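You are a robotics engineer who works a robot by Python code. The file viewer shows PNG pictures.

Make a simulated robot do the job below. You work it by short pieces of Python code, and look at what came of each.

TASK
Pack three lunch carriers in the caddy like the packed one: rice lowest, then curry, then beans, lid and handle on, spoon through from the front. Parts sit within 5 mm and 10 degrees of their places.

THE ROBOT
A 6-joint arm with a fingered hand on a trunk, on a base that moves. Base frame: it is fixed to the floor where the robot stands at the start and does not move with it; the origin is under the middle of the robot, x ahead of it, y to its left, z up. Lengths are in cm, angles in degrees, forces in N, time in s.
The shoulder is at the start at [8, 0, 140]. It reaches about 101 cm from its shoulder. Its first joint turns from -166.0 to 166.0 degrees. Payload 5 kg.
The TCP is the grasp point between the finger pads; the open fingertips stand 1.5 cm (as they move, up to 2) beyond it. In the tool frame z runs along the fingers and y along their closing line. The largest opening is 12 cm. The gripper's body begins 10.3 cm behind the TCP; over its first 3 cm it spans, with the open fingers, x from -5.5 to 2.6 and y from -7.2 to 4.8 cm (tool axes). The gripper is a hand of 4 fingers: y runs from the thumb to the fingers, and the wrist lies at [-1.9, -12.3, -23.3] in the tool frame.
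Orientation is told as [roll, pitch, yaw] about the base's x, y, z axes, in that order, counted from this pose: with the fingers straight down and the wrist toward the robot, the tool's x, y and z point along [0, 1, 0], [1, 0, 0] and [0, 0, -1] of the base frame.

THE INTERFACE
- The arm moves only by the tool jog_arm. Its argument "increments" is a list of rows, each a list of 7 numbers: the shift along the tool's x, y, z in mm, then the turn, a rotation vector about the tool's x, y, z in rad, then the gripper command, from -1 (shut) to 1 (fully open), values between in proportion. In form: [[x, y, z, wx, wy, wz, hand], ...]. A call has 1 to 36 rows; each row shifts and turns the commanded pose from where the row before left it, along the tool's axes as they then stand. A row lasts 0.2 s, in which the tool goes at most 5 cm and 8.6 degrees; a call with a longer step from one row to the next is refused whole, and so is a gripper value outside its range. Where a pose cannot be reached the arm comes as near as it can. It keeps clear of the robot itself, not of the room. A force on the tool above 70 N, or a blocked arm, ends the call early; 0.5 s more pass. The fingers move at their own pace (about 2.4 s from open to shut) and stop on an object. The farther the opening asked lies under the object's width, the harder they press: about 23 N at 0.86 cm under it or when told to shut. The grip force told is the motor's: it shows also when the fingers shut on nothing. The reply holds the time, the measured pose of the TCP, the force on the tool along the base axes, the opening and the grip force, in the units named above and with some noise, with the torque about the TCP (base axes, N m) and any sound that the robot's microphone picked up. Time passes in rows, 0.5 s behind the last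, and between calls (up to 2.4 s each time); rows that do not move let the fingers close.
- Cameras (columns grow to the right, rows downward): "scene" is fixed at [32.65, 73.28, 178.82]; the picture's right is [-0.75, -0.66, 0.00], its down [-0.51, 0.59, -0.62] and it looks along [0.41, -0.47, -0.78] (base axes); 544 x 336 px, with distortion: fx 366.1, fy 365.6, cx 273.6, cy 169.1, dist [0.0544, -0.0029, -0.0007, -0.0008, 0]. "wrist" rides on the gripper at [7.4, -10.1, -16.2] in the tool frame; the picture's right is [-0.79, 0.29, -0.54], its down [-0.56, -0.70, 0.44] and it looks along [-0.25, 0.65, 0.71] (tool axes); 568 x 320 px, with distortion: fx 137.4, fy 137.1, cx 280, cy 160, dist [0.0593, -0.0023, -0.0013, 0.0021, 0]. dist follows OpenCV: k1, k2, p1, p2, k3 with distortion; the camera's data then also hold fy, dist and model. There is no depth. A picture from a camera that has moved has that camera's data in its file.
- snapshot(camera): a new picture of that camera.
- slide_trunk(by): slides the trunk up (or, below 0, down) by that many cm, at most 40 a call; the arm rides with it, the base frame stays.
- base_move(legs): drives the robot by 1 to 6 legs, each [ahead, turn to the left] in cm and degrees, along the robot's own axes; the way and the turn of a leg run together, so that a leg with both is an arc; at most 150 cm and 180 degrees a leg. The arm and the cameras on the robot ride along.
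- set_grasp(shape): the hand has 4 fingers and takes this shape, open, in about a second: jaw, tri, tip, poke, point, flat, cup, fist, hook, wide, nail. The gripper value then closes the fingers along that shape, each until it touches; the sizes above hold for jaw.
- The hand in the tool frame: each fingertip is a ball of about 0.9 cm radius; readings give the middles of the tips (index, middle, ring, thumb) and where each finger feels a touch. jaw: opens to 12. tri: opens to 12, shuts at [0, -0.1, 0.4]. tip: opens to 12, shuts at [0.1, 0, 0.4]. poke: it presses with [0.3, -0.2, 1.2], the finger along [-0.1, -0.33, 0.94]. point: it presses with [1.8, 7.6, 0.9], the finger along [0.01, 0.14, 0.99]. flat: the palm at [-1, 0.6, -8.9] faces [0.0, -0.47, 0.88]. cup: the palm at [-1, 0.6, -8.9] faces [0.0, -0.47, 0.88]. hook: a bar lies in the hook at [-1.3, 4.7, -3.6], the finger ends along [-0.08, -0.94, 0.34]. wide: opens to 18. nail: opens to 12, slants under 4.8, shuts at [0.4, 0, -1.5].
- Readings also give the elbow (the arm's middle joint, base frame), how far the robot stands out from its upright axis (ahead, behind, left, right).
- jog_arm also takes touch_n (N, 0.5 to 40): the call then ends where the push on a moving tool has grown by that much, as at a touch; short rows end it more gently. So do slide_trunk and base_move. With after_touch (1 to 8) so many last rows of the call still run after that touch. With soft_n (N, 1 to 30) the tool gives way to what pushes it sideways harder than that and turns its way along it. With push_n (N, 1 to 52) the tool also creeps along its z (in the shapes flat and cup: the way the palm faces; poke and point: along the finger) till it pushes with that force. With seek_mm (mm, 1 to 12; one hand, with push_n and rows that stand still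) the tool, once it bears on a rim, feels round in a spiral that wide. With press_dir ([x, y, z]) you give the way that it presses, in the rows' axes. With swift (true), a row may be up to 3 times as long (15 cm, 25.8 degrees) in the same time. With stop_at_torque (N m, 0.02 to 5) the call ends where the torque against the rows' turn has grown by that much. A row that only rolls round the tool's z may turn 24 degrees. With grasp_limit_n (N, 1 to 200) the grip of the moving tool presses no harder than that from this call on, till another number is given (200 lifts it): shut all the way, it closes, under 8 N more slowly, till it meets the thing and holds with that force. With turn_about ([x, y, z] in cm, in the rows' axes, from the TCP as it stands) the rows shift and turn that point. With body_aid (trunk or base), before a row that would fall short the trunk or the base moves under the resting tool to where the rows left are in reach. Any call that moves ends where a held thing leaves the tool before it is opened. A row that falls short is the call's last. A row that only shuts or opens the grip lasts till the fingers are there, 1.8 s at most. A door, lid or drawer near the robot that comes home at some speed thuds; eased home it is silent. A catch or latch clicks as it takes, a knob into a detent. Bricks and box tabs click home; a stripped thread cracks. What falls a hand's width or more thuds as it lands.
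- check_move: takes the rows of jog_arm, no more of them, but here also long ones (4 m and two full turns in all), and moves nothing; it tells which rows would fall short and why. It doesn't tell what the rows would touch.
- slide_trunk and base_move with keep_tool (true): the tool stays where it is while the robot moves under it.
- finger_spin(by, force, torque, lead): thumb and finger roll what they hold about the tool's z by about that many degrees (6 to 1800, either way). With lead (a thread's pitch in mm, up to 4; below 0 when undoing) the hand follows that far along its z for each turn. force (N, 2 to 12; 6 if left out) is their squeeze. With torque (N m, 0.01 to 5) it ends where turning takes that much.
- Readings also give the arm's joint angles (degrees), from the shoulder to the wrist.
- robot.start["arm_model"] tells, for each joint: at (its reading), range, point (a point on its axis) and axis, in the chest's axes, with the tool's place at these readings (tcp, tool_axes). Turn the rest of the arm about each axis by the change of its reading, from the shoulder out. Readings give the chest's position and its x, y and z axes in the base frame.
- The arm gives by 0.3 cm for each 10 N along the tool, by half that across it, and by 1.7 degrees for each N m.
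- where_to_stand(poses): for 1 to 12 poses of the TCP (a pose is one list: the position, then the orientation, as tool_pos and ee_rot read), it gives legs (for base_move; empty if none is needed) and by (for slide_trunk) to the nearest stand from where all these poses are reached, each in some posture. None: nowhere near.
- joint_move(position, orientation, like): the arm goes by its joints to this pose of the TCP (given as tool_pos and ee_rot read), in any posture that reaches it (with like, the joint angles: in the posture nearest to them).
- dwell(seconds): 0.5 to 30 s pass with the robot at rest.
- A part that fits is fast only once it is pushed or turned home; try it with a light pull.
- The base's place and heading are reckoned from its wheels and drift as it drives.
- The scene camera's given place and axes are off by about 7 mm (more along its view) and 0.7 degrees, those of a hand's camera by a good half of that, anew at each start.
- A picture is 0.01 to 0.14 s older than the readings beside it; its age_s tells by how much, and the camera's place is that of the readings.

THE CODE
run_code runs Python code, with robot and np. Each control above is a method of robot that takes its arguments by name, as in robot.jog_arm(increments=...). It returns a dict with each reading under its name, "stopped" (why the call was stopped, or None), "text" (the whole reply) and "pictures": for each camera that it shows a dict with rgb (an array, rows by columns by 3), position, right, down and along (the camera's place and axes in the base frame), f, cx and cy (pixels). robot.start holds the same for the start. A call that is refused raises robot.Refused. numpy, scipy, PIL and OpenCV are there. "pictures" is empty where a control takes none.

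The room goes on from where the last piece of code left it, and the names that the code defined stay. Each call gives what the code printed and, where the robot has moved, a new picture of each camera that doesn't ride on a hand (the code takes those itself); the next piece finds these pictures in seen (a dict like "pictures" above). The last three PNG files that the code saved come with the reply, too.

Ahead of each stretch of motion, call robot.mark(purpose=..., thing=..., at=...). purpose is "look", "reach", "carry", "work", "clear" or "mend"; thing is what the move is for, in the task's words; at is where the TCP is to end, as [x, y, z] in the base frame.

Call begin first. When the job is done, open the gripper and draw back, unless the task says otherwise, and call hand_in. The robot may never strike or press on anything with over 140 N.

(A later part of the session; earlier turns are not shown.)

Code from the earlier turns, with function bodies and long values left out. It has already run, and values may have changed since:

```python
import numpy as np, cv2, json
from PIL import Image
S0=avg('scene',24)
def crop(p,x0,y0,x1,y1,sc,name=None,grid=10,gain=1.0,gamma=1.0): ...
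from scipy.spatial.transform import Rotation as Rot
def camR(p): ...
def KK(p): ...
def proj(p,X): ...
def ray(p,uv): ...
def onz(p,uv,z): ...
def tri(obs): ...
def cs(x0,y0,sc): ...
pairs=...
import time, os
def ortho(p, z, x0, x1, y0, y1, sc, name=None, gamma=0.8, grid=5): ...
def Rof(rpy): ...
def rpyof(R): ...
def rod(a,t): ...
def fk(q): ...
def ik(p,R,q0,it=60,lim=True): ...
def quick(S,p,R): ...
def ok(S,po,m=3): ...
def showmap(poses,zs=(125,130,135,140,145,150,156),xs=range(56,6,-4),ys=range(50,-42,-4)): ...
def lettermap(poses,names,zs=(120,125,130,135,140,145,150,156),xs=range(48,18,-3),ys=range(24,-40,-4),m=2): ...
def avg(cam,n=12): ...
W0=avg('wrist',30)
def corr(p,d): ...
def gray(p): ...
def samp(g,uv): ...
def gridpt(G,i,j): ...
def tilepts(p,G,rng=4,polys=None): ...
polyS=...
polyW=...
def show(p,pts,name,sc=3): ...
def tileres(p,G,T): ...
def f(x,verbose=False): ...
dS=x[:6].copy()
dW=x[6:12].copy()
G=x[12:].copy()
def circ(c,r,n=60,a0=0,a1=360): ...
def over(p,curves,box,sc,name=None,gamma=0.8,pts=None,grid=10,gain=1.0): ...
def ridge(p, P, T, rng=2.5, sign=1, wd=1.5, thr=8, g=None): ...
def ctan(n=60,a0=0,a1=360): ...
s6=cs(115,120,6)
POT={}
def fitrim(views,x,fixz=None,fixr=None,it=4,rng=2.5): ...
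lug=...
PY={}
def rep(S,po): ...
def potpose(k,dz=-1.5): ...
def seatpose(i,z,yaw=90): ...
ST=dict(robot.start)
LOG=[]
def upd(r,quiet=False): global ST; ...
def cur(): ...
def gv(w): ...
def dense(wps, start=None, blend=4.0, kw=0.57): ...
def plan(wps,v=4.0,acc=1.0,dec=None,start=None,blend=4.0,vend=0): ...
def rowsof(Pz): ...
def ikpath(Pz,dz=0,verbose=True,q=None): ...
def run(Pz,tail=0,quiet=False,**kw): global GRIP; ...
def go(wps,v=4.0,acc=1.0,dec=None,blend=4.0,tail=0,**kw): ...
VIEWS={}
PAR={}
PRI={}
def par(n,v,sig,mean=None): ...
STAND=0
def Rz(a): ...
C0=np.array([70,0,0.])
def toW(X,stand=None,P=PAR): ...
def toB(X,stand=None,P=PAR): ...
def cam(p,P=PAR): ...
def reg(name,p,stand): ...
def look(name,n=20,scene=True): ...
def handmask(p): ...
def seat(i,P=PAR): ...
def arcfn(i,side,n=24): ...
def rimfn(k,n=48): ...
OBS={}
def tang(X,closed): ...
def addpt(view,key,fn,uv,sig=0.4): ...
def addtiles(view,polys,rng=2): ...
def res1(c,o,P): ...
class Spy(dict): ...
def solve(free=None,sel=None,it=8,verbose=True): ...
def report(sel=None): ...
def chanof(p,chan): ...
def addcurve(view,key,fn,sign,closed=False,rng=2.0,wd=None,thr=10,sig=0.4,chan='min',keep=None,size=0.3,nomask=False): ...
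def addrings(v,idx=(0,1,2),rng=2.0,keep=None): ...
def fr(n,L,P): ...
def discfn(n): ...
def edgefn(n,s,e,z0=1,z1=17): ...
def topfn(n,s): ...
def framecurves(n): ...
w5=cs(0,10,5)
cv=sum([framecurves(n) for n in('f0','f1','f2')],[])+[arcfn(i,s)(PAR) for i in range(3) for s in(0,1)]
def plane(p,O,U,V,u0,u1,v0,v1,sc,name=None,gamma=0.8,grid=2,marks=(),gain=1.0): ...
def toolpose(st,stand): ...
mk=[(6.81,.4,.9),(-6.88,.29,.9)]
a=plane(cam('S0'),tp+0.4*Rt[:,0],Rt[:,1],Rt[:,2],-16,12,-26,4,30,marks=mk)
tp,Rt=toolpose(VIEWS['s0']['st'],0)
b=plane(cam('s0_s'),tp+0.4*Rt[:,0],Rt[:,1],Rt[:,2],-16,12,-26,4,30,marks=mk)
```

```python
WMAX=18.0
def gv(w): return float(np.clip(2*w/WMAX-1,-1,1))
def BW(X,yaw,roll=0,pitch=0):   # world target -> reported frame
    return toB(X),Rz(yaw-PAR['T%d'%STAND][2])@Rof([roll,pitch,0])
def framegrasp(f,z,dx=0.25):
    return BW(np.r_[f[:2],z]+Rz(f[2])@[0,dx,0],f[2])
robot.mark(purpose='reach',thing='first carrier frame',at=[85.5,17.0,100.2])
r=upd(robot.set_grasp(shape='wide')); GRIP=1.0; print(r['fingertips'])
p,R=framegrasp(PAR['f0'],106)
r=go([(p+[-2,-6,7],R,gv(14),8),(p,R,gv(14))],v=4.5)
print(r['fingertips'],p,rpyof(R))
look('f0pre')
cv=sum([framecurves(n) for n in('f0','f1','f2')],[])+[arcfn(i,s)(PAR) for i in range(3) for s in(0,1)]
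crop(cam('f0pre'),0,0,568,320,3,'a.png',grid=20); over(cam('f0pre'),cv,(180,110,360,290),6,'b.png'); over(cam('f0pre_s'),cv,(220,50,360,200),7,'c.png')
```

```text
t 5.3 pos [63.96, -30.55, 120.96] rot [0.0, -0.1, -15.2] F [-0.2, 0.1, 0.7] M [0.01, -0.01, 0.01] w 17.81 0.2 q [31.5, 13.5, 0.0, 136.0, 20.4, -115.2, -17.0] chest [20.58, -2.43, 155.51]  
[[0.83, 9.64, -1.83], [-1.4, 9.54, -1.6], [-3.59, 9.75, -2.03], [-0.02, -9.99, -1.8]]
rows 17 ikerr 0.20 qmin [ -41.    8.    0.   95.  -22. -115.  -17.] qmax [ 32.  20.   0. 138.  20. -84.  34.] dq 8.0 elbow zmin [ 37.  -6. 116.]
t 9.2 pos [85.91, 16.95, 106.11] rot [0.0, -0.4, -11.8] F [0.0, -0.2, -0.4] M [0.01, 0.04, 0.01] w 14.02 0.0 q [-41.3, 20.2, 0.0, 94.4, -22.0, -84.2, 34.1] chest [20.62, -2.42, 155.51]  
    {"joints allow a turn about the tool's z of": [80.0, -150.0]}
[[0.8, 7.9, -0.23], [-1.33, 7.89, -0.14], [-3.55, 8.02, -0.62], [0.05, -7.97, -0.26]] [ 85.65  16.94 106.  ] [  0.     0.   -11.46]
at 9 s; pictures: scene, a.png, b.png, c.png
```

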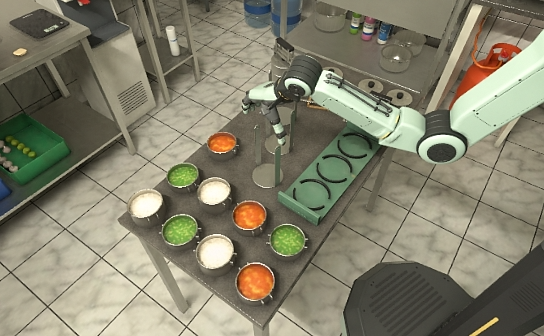

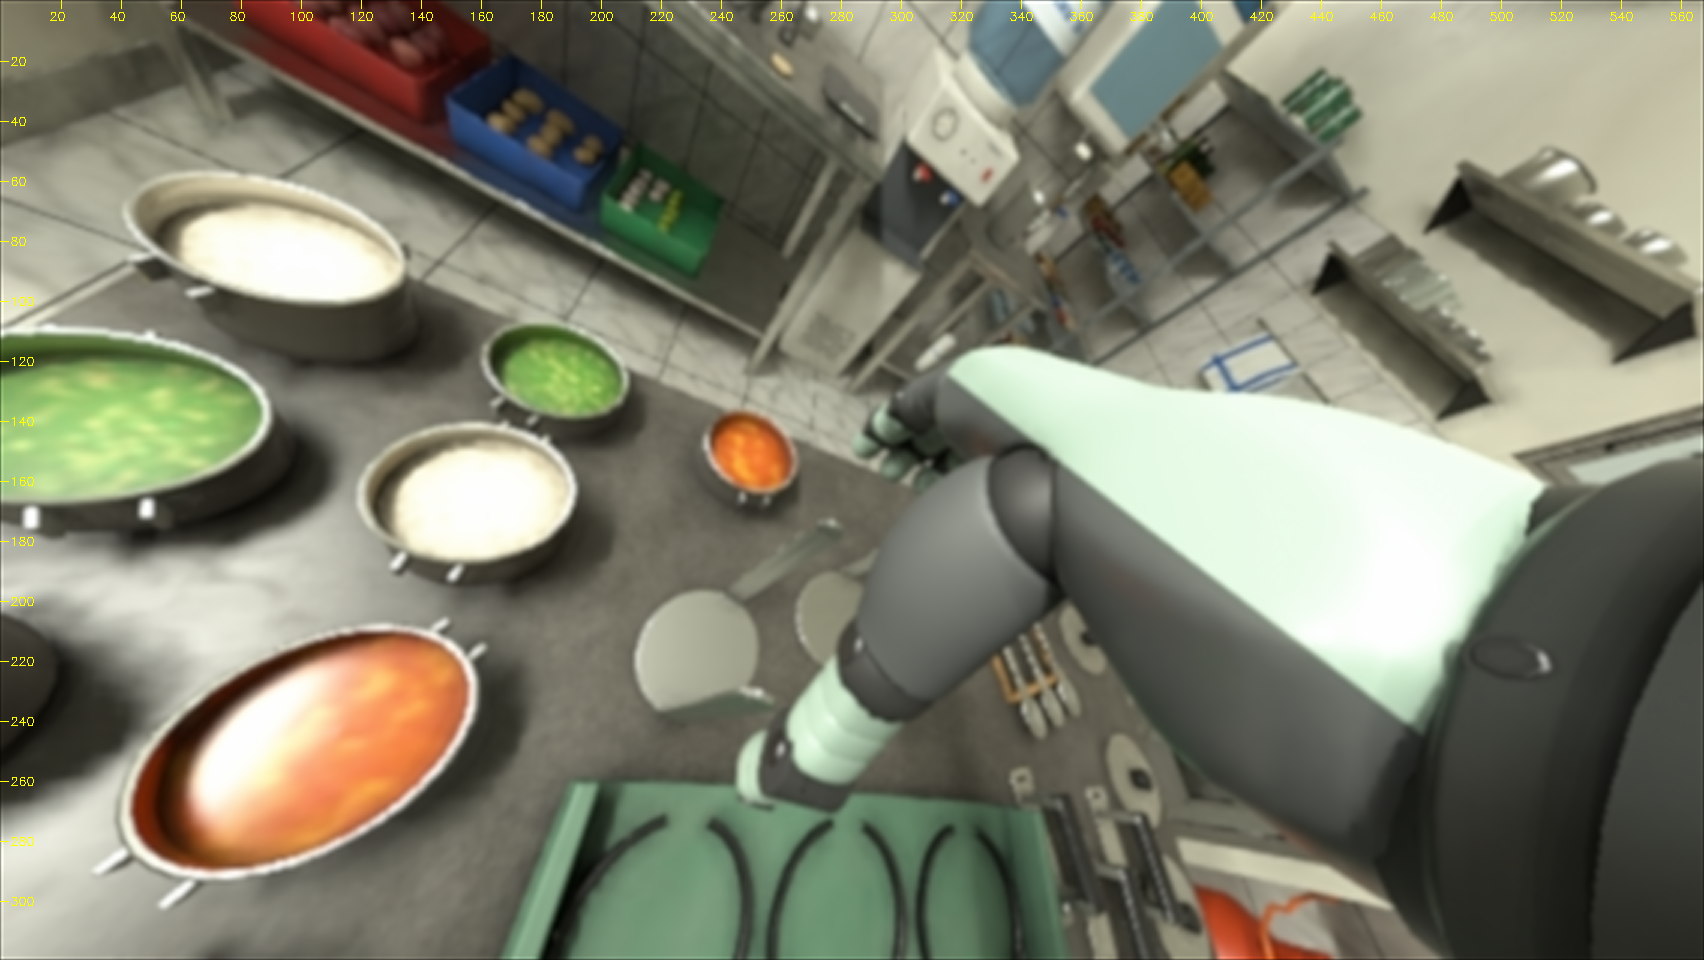

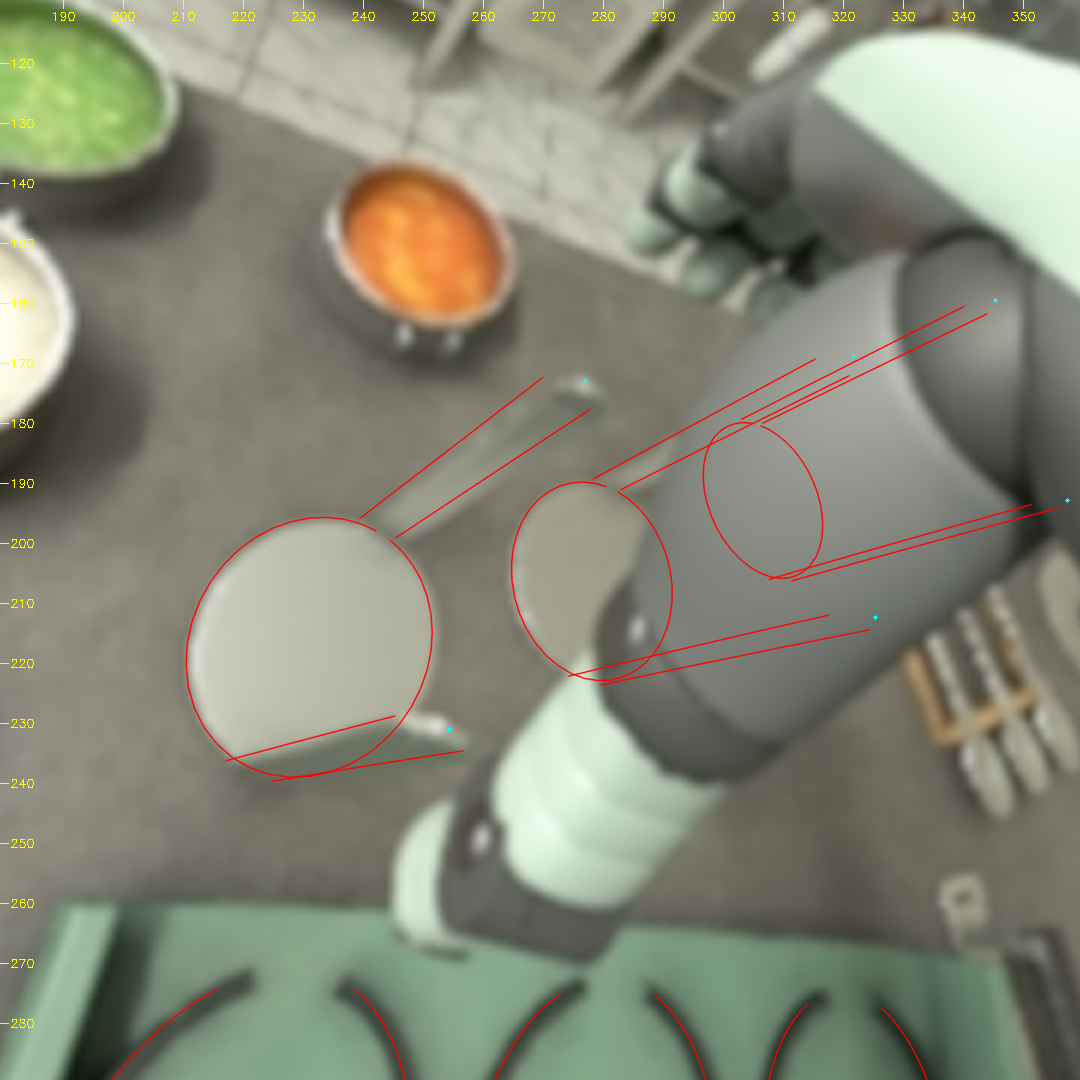

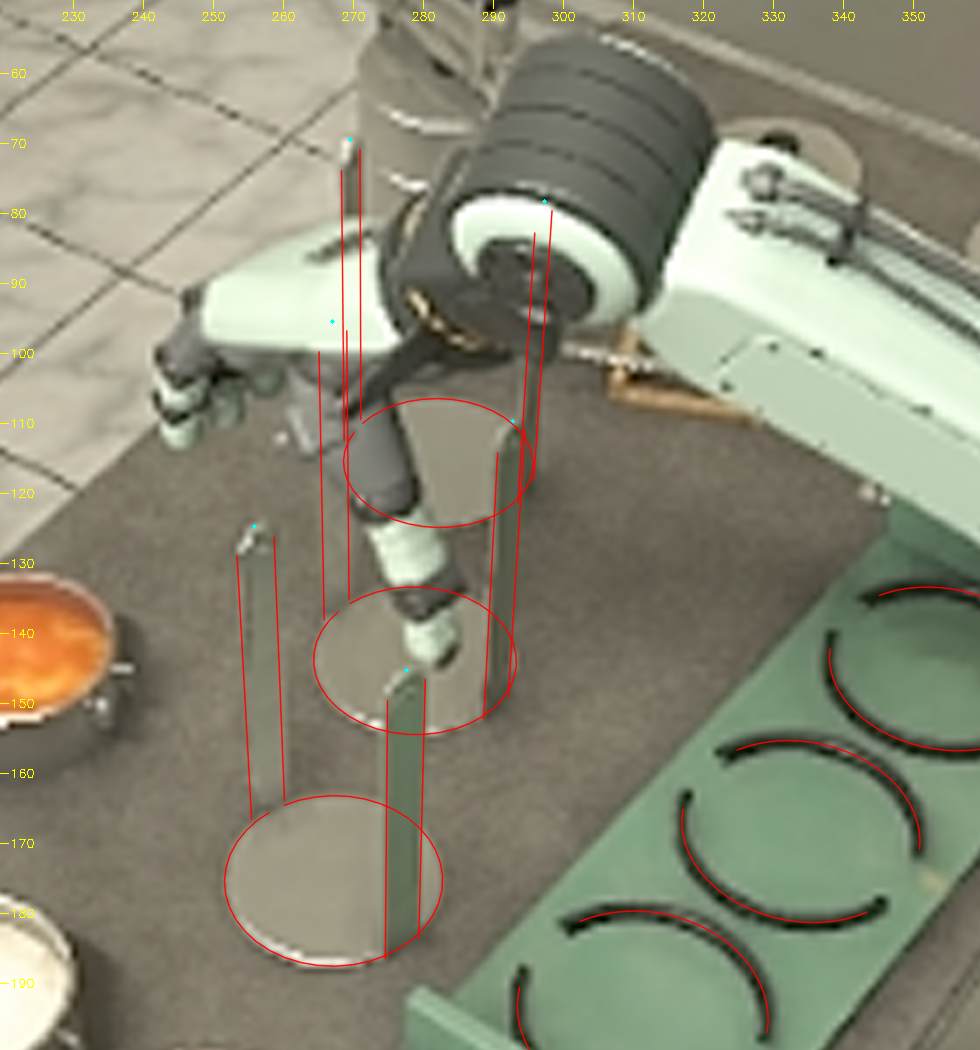

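```python
for v in('W0','s0','f0pre'):
    p=VIEWS[v]; Rt=Rof(p['st']['ee_rot']); print(v,Rt.T@(p['position']-p['st']['tool_pos']),np.degrees(Rot.from_matrix(camR(p)@Rt).as_rotvec()))
par('lug',[5.55,1.28,0.5],[.3,.2,.4])
def lugfn(k,s,e): return lambda P: (Rz(P[k][2])@[s*P['lug'][0],e*P['lug'][1],0]+[*P[k][:2],P['pz']['rcb'.index(k[0])]-P['lug'][2]])[None]
def addlugs(v,k,uvs,sig=0.7):
    c=cam(v)
    for uv in uvs:
        s,e=min([(s,e) for s in(-1,1) for e in(-1,1)],key=lambda t:np.linalg.norm(proj(c,lugfn(k,*t)(PAR))[0]-uv))
        addpt(v,'%slug%d%d'%(k,s,e),lugfn(k,s,e),uv,sig)
for k,L in lug.items(): addlugs('S0',k,[s6(*u) for u in L],0.5)
c3=cs(0,0,3)
addlugs('f0pre','c2',[c3(109,863),c3(176,895),c3(441,626),c3(478,650)],2.0)
addlugs('f0pre','b2',[c3(31,517),c3(147,509)],2.0)
addlugs('f0pre','r2',[c3(399,562),c3(455,573)],0.8)
addlugs('f0pre','r3',[c3(139,258),c3(199,291)],1.5)
addlugs('f0pre','b3',[c3(499,403),c3(533,418)],0.8)
addlugs('f0pre','c3',[cs(180,110,6)(405,335),cs(180,110,6)(453,341)],0.5)
addlugs('s0','c3',[w5(433,290),w5(510,311)],0.7)
addlugs('W0','b1',[cs(0,0,6)(184,303),cs(0,0,6)(353,354)],1.2)
m=handmask(None); cv2.fillPoly(m,[np.array([(240,240),(300,230),(290,275),(242,275)],np.int32)],1); VIEWS['f0pre']['mask']=m
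for it in range(2):
    v='f0pre'; addrings(v)
    for k in('c2','b2','r2','r3','b3','c3'): addcurve(v,k,rimfn(k),1,True,size=.2,sig=0.7 if k in('c2','b2','r3') else 0.4)
    for n in('f0','f1'): addcurve(v,n+'disc',discfn(n),0,True,chan='mean')
    addpt(v,'f0top1',topfn('f0',1),cs(180,110,6)(583,383),0.6); addpt(v,'f0top-1',topfn('f0',-1),cs(180,110,6)(440,724),0.7)
    solve(verbose=it==1)
report(lambda k:k[0]=='f0pre')
def potcurves(k): return [rimfn(k)(PAR)]+[(lugfn(k,s,e)(PAR),1) for s in(-1,1) for e in(-1,1)]
over(cam('f0pre'),sum([potcurves(k) for k in POT],[]),(0,40,290,320),4,'a.png')
```

```text
W0 [  7.51 -10.16 -16.28] [  34.81  -47.93 -140.68]
s0 [  7.36 -10.18 -16.17] [  34.92  -48.3  -140.46]
f0pre [  7.47 -10.21 -16.07] [  34.97  -47.97 -140.49]
G [44.5  -5.92  6.35 30.02] +- [0.26 0.26 0.14 0.04]
T-1 [-0. -0. -0.] +- [0. 0. 0.]
T0 [-0.34  0.4   0.4 ] +- [0.11 0.11 0.12]
b1 [63.29 32.88 34.58] +- [0.26 0.26 0.62]
b2 [88.49 50.83 35.38] +- [0.27 0.29 0.65]
b3 [103.62  37.4   -7.69] +- [0.27 0.3  0.88]
c1 [ 61.62  47.83 -13.31] +- [0.27 0.26 0.7 ]
c2 [ 76.71  34.36 -21.95] +- [0.26 0.27 0.68]
c3 [104.28  19.5   21.04] +- [0.27 0.3  0.68]
caddy [69.57  0.78  3.76] +- [0.26 0.26 0.15]
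cdim [13.53  5.68 83.75] +- [0.02 0.01 0.16]
dS [-0.17 -0.07  0.23 -0.77  0.04  0.35] +- [0.28 0.24 0.29 0.03 0.09 0.11]
dW [-0.09  0.12  0.19  0.22  0.32  0.11] +- [0.23 0.24 0.22 0.09 0.08 0.09]
f0 [ 85.1   17.09 -10.98] +- [0.26 0.28 0.34]
f1 [91.69  3.56  1.23] +- [0.26 0.29 0.34]
f2 [100.56  -8.62  13.87] +- [0.27 0.3  0.41]
fdim [ 5.24  5.37  0.99 19.13] +- [0.01 0.02 0.01 0.06]
lug [5.44 1.29 0.8 ] +- [0.03 0.02 0.05]
pz [88.31 86.91 86.32  4.9 ] +- [0.16 0.15 0.15 0.01]
r1 [75.01 49.33 23.42] +- [0.27 0.28 0.77]
r2 [90.12 35.87  3.65] +- [0.27 0.29 0.71]
r3 [101.88  52.31 -13.84] +- [0.28 0.31 0.88]
v_W0 [-0.   -0.   -0.03 -0.06 -0.08 -0.01] +- [0.05 0.05 0.04 0.06 0.07 0.09]
v_f0pre [ 0.01  0.02  0.03  0.05  0.06 -0.  ] +- [0.05 0.05 0.04 0.07 0.08 0.07]
v_s0 [-0.01 -0.02 -0.01  0.03  0.03  0.02] +- [0.05 0.05 0.04 0.06 0.07 0.07]
zt [82.31] +- [0.15]
('f0pre', 'c2lug-11') 2 med 1.26 rms 1.26 [ 1.3 -1.2]
('f0pre', 'c2lug-1-1') 2 med 0.65 rms 0.68 [ 0.5 -0.8]
('f0pre', 'c2lug11') 2 med 0.35 rms 0.42 [ 0.1 -0.6]
('f0pre', 'c2lug1-1') 2 med 0.04 rms 0.05 [0.1 0. ]
('f0pre', 'b2lug-11') 2 med 0.74 rms 0.81 [0.4 1.1]
('f0pre', 'b2lug-1-1') 2 med 0.35 rms 0.36 [0.3 0.4]
('f0pre', 'r2lug-11') 2 med 0.52 rms 0.52 [-0.5  0.5]
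('f0pre', 'r2lug-1-1') 2 med 0.29 rms 0.36 [-0.1  0.5]
('f0pre', 'r3lug-11') 2 med 0.56 rms 0.78 [-1.1 -0. ]
('f0pre', 'r3lug-1-1') 2 med 0.74 rms 0.77 [-0.9  0.5]
('f0pre', 'b3lug-11') 2 med 0.50 rms 0.50 [-0.5 -0.5]
('f0pre', 'b3lug-1-1') 2 med 0.45 rms 0.51 [-0.2  0.7]
('f0pre', 'c3lug-11') 2 med 0.10 rms 0.10 [0.1 0.1]
('f0pre', 'c3lug-1-1') 2 med 0.16 rms 0.22 [ 0.  -0.3]
('f0pre', 'arc00') 10 med 0.34 rms 0.72 
('f0pre', 'arc01') 14 med 0.11 rms 0.13 
('f0pre', 'arc10') 13 med 0.08 rms 0.11 
('f0pre', 'arc11') 15 med 0.03 rms 0.05 
('f0pre', 'arc20') 15 med 0.06 rms 0.08 
('f0pre', 'arc21') 16 med 0.05 rms 0.16 
('f0pre', 'c2') 42 med 0.17 rms 0.25 
('f0pre', 'b2') 23 med 0.09 rms 0.13 
('f0pre', 'r2') 32 med 0.08 rms 0.18 
('f0pre', 'r3') 27 med 0.11 rms 0.15 
('f0pre', 'b3') 38 med 0.11 rms 0.21 
('f0pre', 'c3') 28 med 0.12 rms 0.25 
('f0pre', 'f0disc') 31 med 0.17 rms 0.24 
('f0pre', 'f1disc') 13 med 0.16 rms 0.29 
('f0pre', 'f0top1') 2 med 0.66 rms 0.73 [1.  0.4]
('f0pre', 'f0top-1') 2 med 2.26 rms 2.26 [2.3 2.2]
at 9 s; pictures: a.png
```

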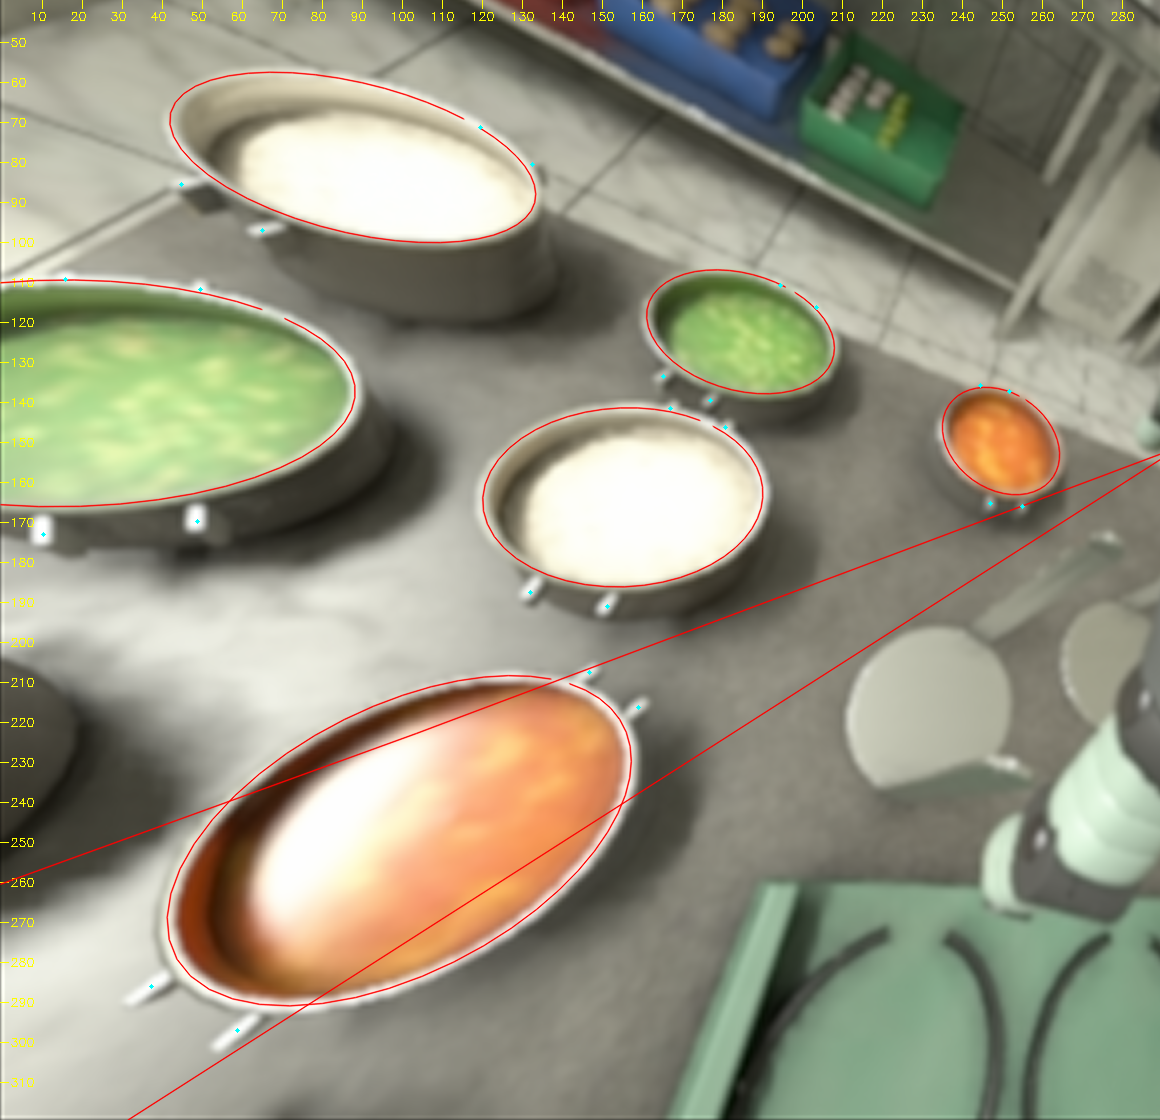

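```python
MS=[]
def mountsample(p,st):
    Rt=Rof(st['ee_rot']); MS.append(np.r_[Rt.T@(p['position']-st['tool_pos']),Rot.from_matrix(camR(p)@Rt).as_rotvec()])
for v in('W0','s0','f0pre'): mountsample(VIEWS[v],VIEWS[v]['st'])
def mount():
    m=np.mean(MS,0); m[:3]=np.clip(m[:3],np.array([7.4,-10.1,-16.2])-.05,np.array([7.4,-10.1,-16.2])+.05); return m
def toolof(p):
    m=mount(); Rt=camR(p).T@Rot.from_rotvec(m[3:]).as_matrix(); return p['position']-Rt@m[:3],Rt
CUR=None
def upd(r,quiet=False):
    global ST,CUR
    ST=r; LOG.append({k:v for k,v in r.items() if k!='pictures'})
    p=robot.snapshot(camera='wrist')['pictures']['wrist']; mountsample(p,r); CUR=toolof(p)
    if not quiet:
        print('t',r['time'],'pos',CUR[0],'rot',rpyof(CUR[1]),'F',r['ft_force'],'M',r['moment'],'w',r['gripper_width'],r['gripper_force'],'q',r['joint angles'],'chest',r['chest position'],'STOP' if r['stopped'] else '',r['stopped'] or '')
        ex={k:v for k,v in r.items() if k not in robot.start and not k.startswith('joints allow')}
        if ex: print('   ',ex)
    return r
def cur(): return CUR[0].copy(),CUR[1].copy()
def curW(): return toW(CUR[0]),Rz(PAR['T%d'%STAND][2])@CUR[1]
CUR=toolof(VIEWS['f0pre']); print(CUR[0],rpyof(CUR[1]))
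def grip(w,n=1,**kw):
    global GRIP
    GRIP=gv(w); return upd(robot.jog_arm(increments=[[0,0,0,0,0,0,GRIP]]*n,**kw))
p,R=framegrasp(PAR['f0'],99.8); print(p,rpyof(R))
Pz=plan([(p,R,gv(13.6))],v=2,acc=0.6); Pz+=[(p,R,gv(9.5))]*3
r=run(Pz,grasp_limit_n=8); print(r['text'])
look('f0g')
cv=framecurves('f0')
over(cam('f0g'),cv,(180,110,360,290),6,'b.png'); over(cam('f0g_s'),cv,(230,90,320,200),10,'c.png')
```

```text
[ 85.84  16.96 106.01] [ -0.09  -0.35 -11.78]
[85.6  16.82 99.8 ] [  0.     0.   -11.38]
t 12.7 pos [85.42 16.93 99.63] rot [  0.33   0.27 -11.17] F [-0.7, 0.2, 0.1] M [0.03, 0.03, 0.02] w 10.29 7.8 q [-41.2, 17.6, 0.0, 87.5, -21.8, -75.4, 37.2] chest [20.61, -2.42, 155.51]  
    {'mean force': [-0.35, -0.16, 0.05], 'touch': [None, [-1.5, 6.12, 0.43], None, [0.06, -4.9, 0.02]]}
time: 12.7
tool_pos: [85.38, 17.03, 99.64]
ee_rot: [0.2, 0.3, -11.2]
ft_force: [-0.7, 0.2, 0.1]
mean force: [-0.35, -0.16, 0.05]
moment: [0.03, 0.03, 0.02]
gripper_width: 10.29
gripper_force: 7.8
shape: wide
fingertips: [[0.77, 5.1, 0.6], [-1.47, 6.79, 0.37], [-3.62, 5.71, -0.02], [-0.04, -5.58, 0.41]]
touch: [-, [-1.5, 6.12, 0.43], -, [0.06, -4.9, 0.02]]
joint angles: [-41.2, 17.6, 0.0, 87.5, -21.8, -75.4, 37.2]
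elbow: [42.77, 2.29, 117.92]
joints allow a turn about the tool's z of: [90.0, -140.0]
trunk travel left (down, up): [-83.4, 0.6]
robot x, y, heading: [20.75, -2.54, -15.2]
stands out: [66.9, 29.6, 43.8, 33.8]
chest position: [20.61, -2.42, 155.51]
chest axes: [[0.9653, -0.2611, 0.0], [0.2611, 0.9653, -0.0001], [0.0, 0.0001, 1.0]]
at 13 s; pictures: scene, b.png, c.png
```

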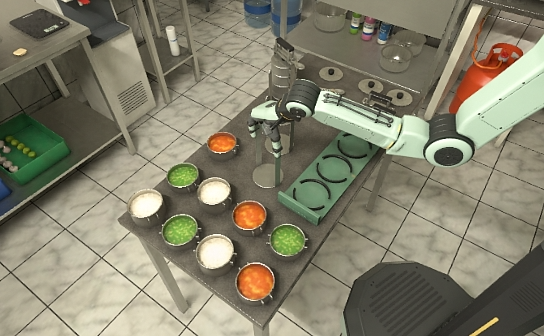

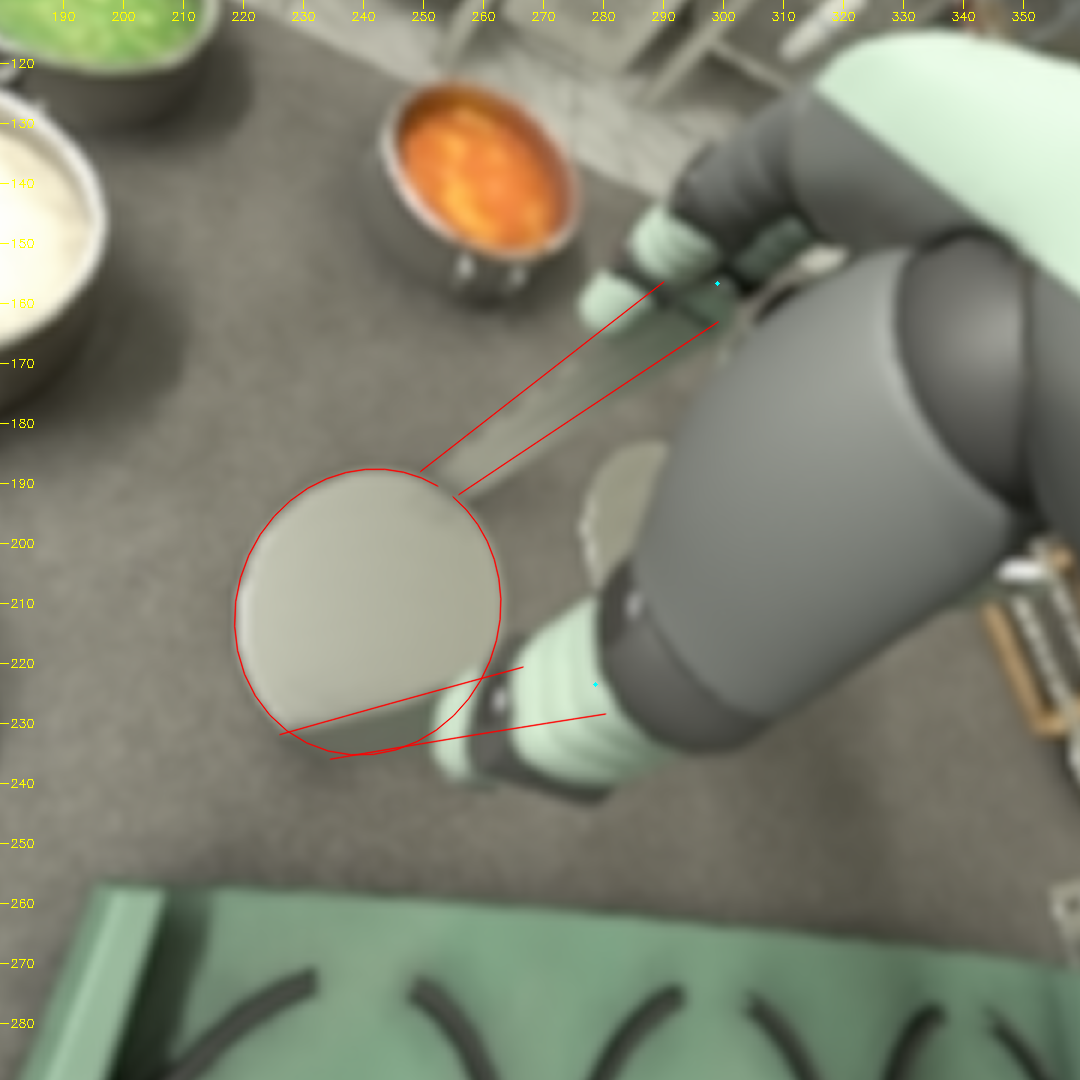

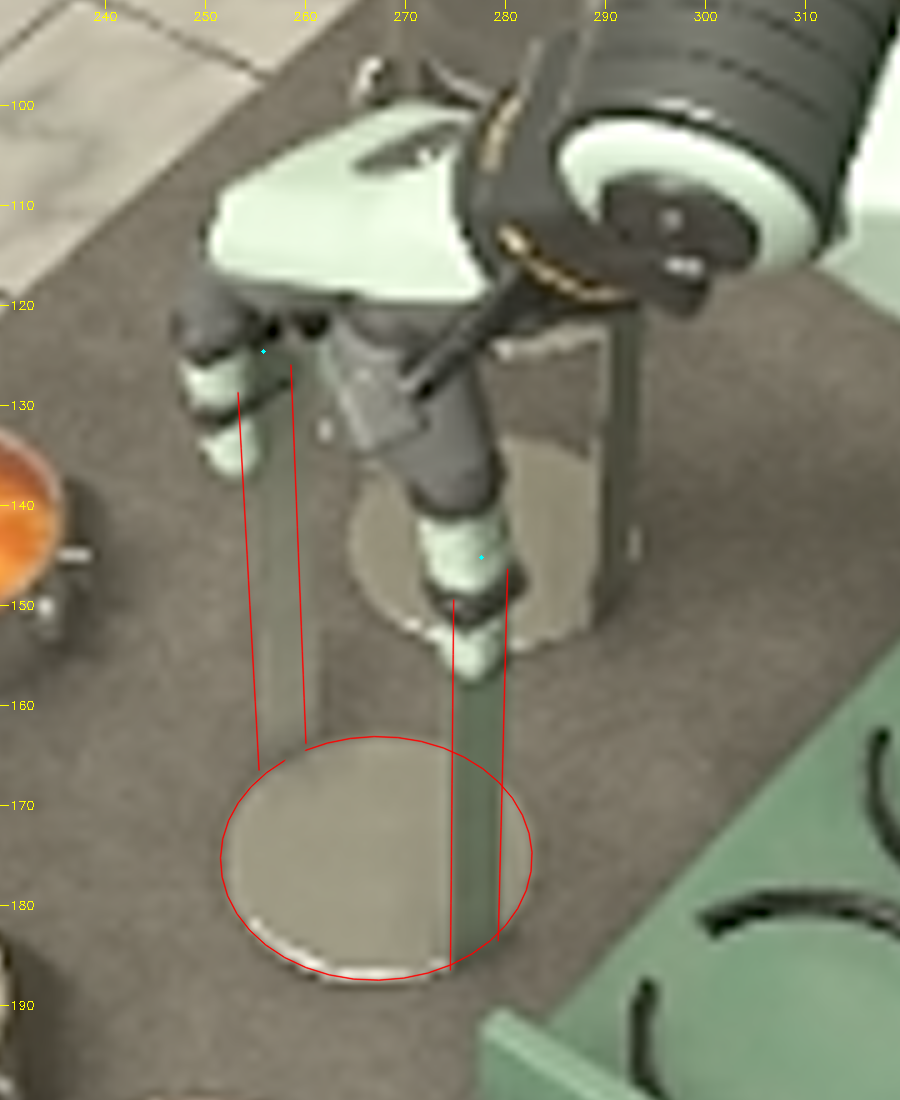

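```python
v='f0g'; VIEWS[v]['mask']=handmask(None)
addrings(v)
for k in('r2','b3','c3','c2'): addcurve(v,k,rimfn(k),1,True,size=.2,sig=0.5)
# a free frame pose: x,y,z,yaw,tilt x,tilt y
def fr(n,L,P):
    f=P[n]; L=np.atleast_2d(L)
    if len(f)==6: return L@(Rz(f[3])@Rot.from_euler('xy',f[4:6],degrees=True).as_matrix()).T+f[:3]
    return L@Rz(f[2]).T+[f[0],f[1],P['zt'][0] if n[0]=='f' else P['zs'][0]]
def fitframe(n,v,x0,far=True,sig=[1,1,1,8,3,3],rngs=(3,2,1.2),keepdisc=None,zmax=14):
    par(n,x0,sig)
    for rng in rngs:
        for vv in(v,v+'_s'):
            addcurve(vv,n+'disc',discfn(n),0,True,rng=rng,chan='mean',keep=keepdisc)
            for s in(-1,1):
                for e in(-1,1): addcurve(vv,n+'e%d%d'%(s,e),edgefn(n,s,e,1,zmax),0,rng=min(rng,2),thr=6,chan='r',sig=0.6)
        solve([n],lambda k:k[0] in(v,v+'_s'),verbose=False)
    print(n,PAR[n])
solve(['v_f0g'])
fitframe('h0','f0g',[*PAR['f0'][:2],PAR['zt'][0],-15,0,0])
over(cam('f0g'),framecurves('h0'),(180,110,360,290),6,'b.png'); over(cam('f0g_s'),framecurves('h0'),(230,90,320,200),10,'c.png')
tp,Rt=curW(); print([ (topfn('h0',s)(PAR)[0]-tp)@Rt for s in(-1,1)])
```

```text
v_f0g [ 0.    0.06 -0.01  0.02  0.1  -0.08] +- [0.02 0.02 0.01 0.05 0.06 0.03]
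h0 [ 85.02  17.01  82.18 -13.31  -0.27  -1.07]
[array([-0.06, -5.59, -1.55]), array([-0.54,  5.14, -1.8 ])]
at 13 s; pictures: b.png, c.png
```

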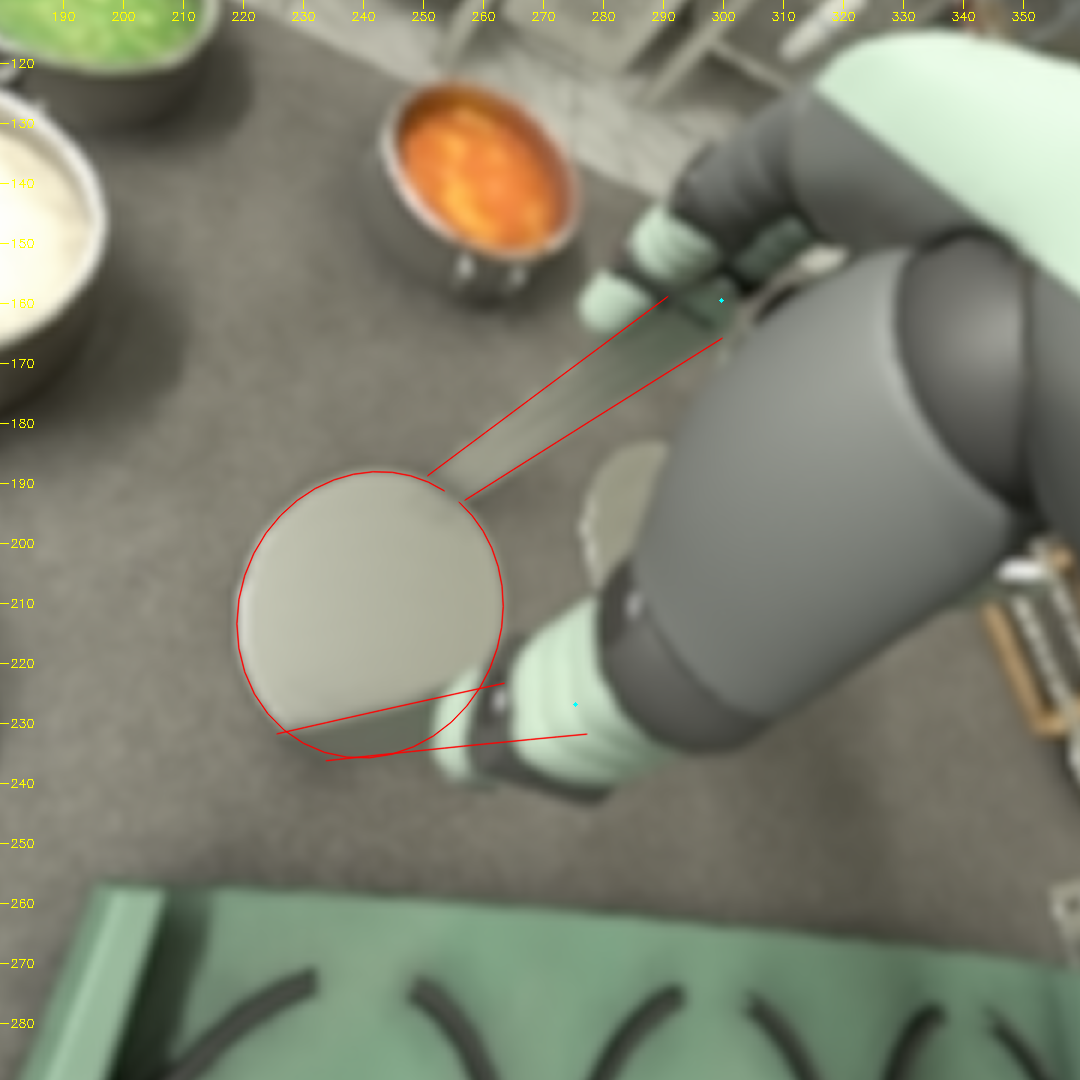

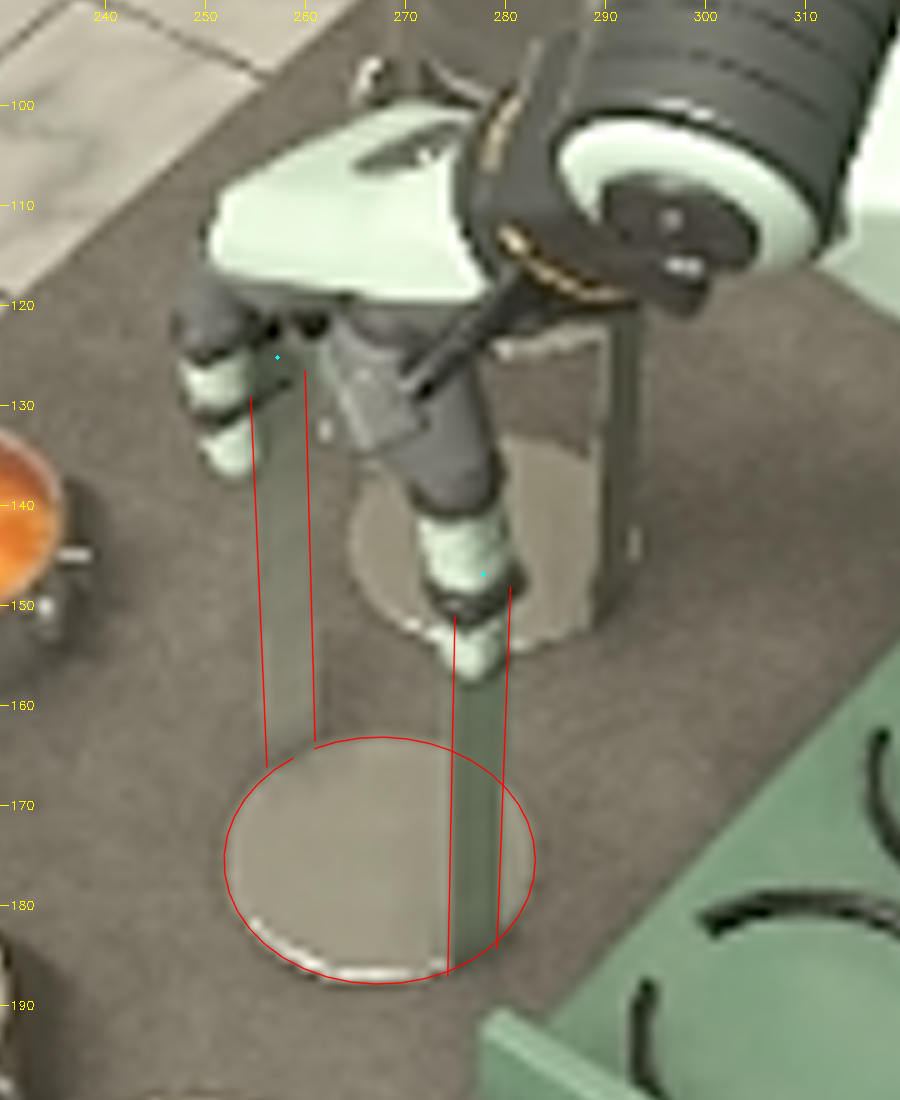

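```python
def toolW(v,P=PAR):
    p=VIEWS[v if not v.endswith('_s') else v[:-2]] if v!='S0' else VIEWS['W0']
    t,R=toolof(p); d=P['v_'+p['name']]; Rw=Rz(P['T%d'%p['stand']][2])@Rot.from_rotvec(np.radians(d[3:])).as_matrix()
    return toW(t+d[:3],p['stand'],P),Rw@R
def tipW(v,i,P=PAR):
    t,R=toolW(v,P); return t+R@np.array(VIEWS[v]['st']['fingertips'][i])
def ball(p,X,r):
    d=X-p['position']; d/=np.linalg.norm(d); a=np.cross(d,[0,0,1.]); a/=np.linalg.norm(a); b=np.cross(d,a); t=np.linspace(0,2*np.pi,40)
    return X+r*(np.cos(t)[:,None]*a+np.sin(t)[:,None]*b)
def tipcurves(v,r=0.85): return [(ball(cam(v),tipW(v,i),r),3) for i in range(4)]
ims=[]
for v in('f0pre','f0g','s0'):
    c=cam(v); row=[]
    for i in(0,3):
        u=np.round(proj(c,tipW(v,i))[0]).astype(int); row.append(over(c,tipcurves(v),(u[0]-20,u[1]-20,u[0]+20,u[1]+20),10))
    c=cam(v+'_s')
    for i in(0,3):
        u=np.round(proj(c,tipW(v,i))[0]).astype(int); row.append(over(c,tipcurves(v+'_s'),(u[0]-10,u[1]-10,u[0]+10,u[1]+10),20))
    ims.append(np.hstack(row))
Image.fromarray(np.vstack(ims)).save('a.png')
```

```text
at 13 s; pictures: a.png
```

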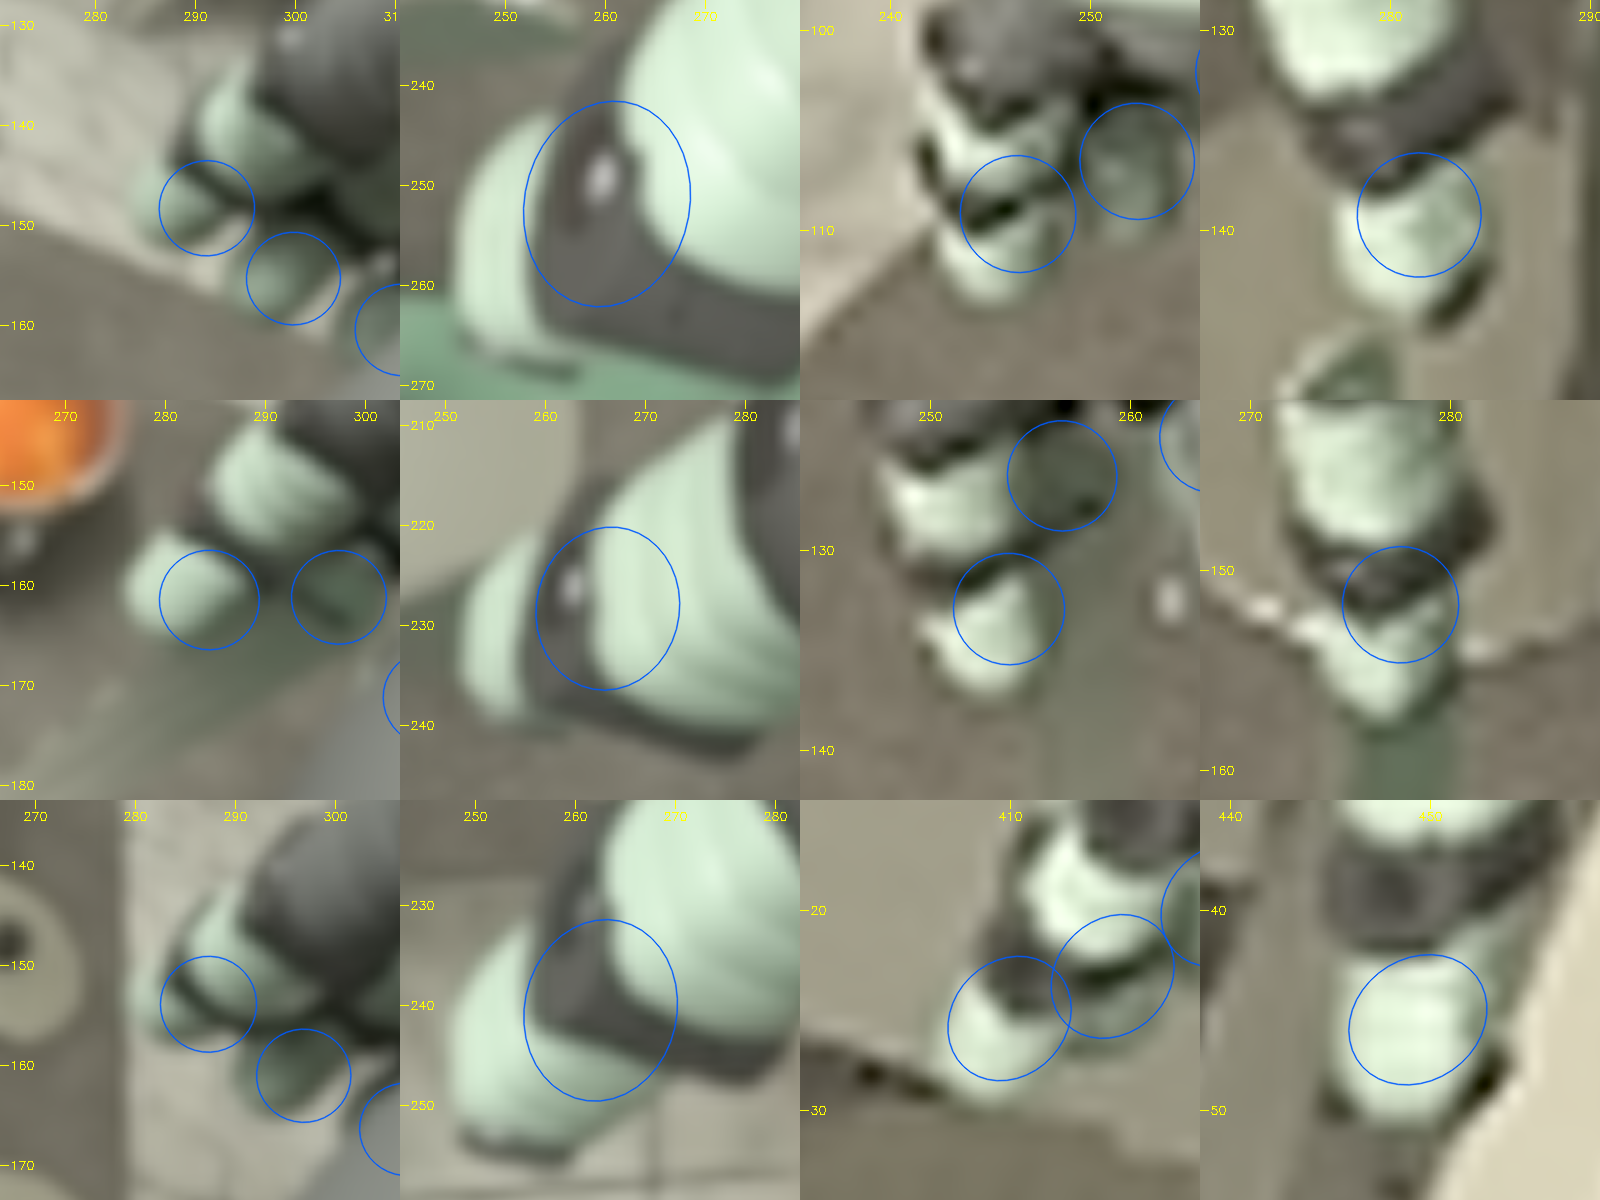

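```python
def inhand(X,Robj,v=None):
    t,R=curW() if v is None else toolW(v); return (np.asarray(X)-t)@R,R.T@Robj
def toolfor(X,Robj,H):
    R=Robj@H[1].T; t=np.asarray(X)-R@H[0]; return toB(t),Rz(-PAR['T%d'%STAND][2])@R
def objnow(H):
    t,R=curW(); return t+R@H[0],R@H[1]
def pose6(X,R): e=Rot.from_matrix(R).as_euler('xyz',degrees=True); return np.r_[X,e[2],e[0],e[1]]
def Rof6(f): return Rz(f[3])@Rot.from_euler('xy',f[4:6],degrees=True).as_matrix()
H=inhand([85.05,17.02,82.3],Rz(-13.3))
sx=seat(0); cy=PAR['caddy'][2]
robot.mark(purpose='carry',thing='first carrier frame',at=[68.9,14.2,100.8])
p,R=cur(); p2,R2=toolfor([sx[0],sx[1],85.6],Rz(cy),H)
r=go([(p+[0,0,3.6],R,None,2),(p2+[9,0.4,0.2],R2,None,4),(p2,R2,None)],v=3,acc=0.6,tail=2)
print(r['fingertips'])
look('f0c'); VIEWS['f0c']['mask']=handmask(None)
par('h0',pose6(*objnow(H)),1)
cv=framecurves('h0')+[(arcfn(i,s)(PAR),2) for i in range(3) for s in(0,1)]
over(cam('f0c'),cv,(180,130,320,270),8,'b.png'); over(cam('f0c_s'),cv,(270,110,360,225),10,'c.png')
```

```text
rows 12 ikerr 0.00 qmin [-43.  -5.   0.  88. -22. -82.  17.] qmax [-39.  18.   0. 121. -11. -75.  37.] dq 6.0 elbow zmin [ 29.  -4. 115.]
t 15.7 pos [ 68.98  14.1  102.98] rot [0.17 0.49 5.93] F [-0.6, -0.2, -1.6] M [0.05, -0.01, 0.0] w 10.06 8.6 q [-43.3, -4.5, 0.0, 121.3, -13.0, -82.6, 19.9] chest [20.63, -2.42, 155.5]  
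    {'mean force': [0.11, 0.28, -1.49], 'touch': [None, [-1.43, 6.09, 0.33], None, [-0.08, -4.85, -0.01]]}
[[0.77, 5.1, 0.6], [-1.32, 6.81, 0.42], [-3.62, 5.71, -0.02], [-0.1, -5.73, 0.39]]
at 16 s; pictures: scene, b.png, c.png
```

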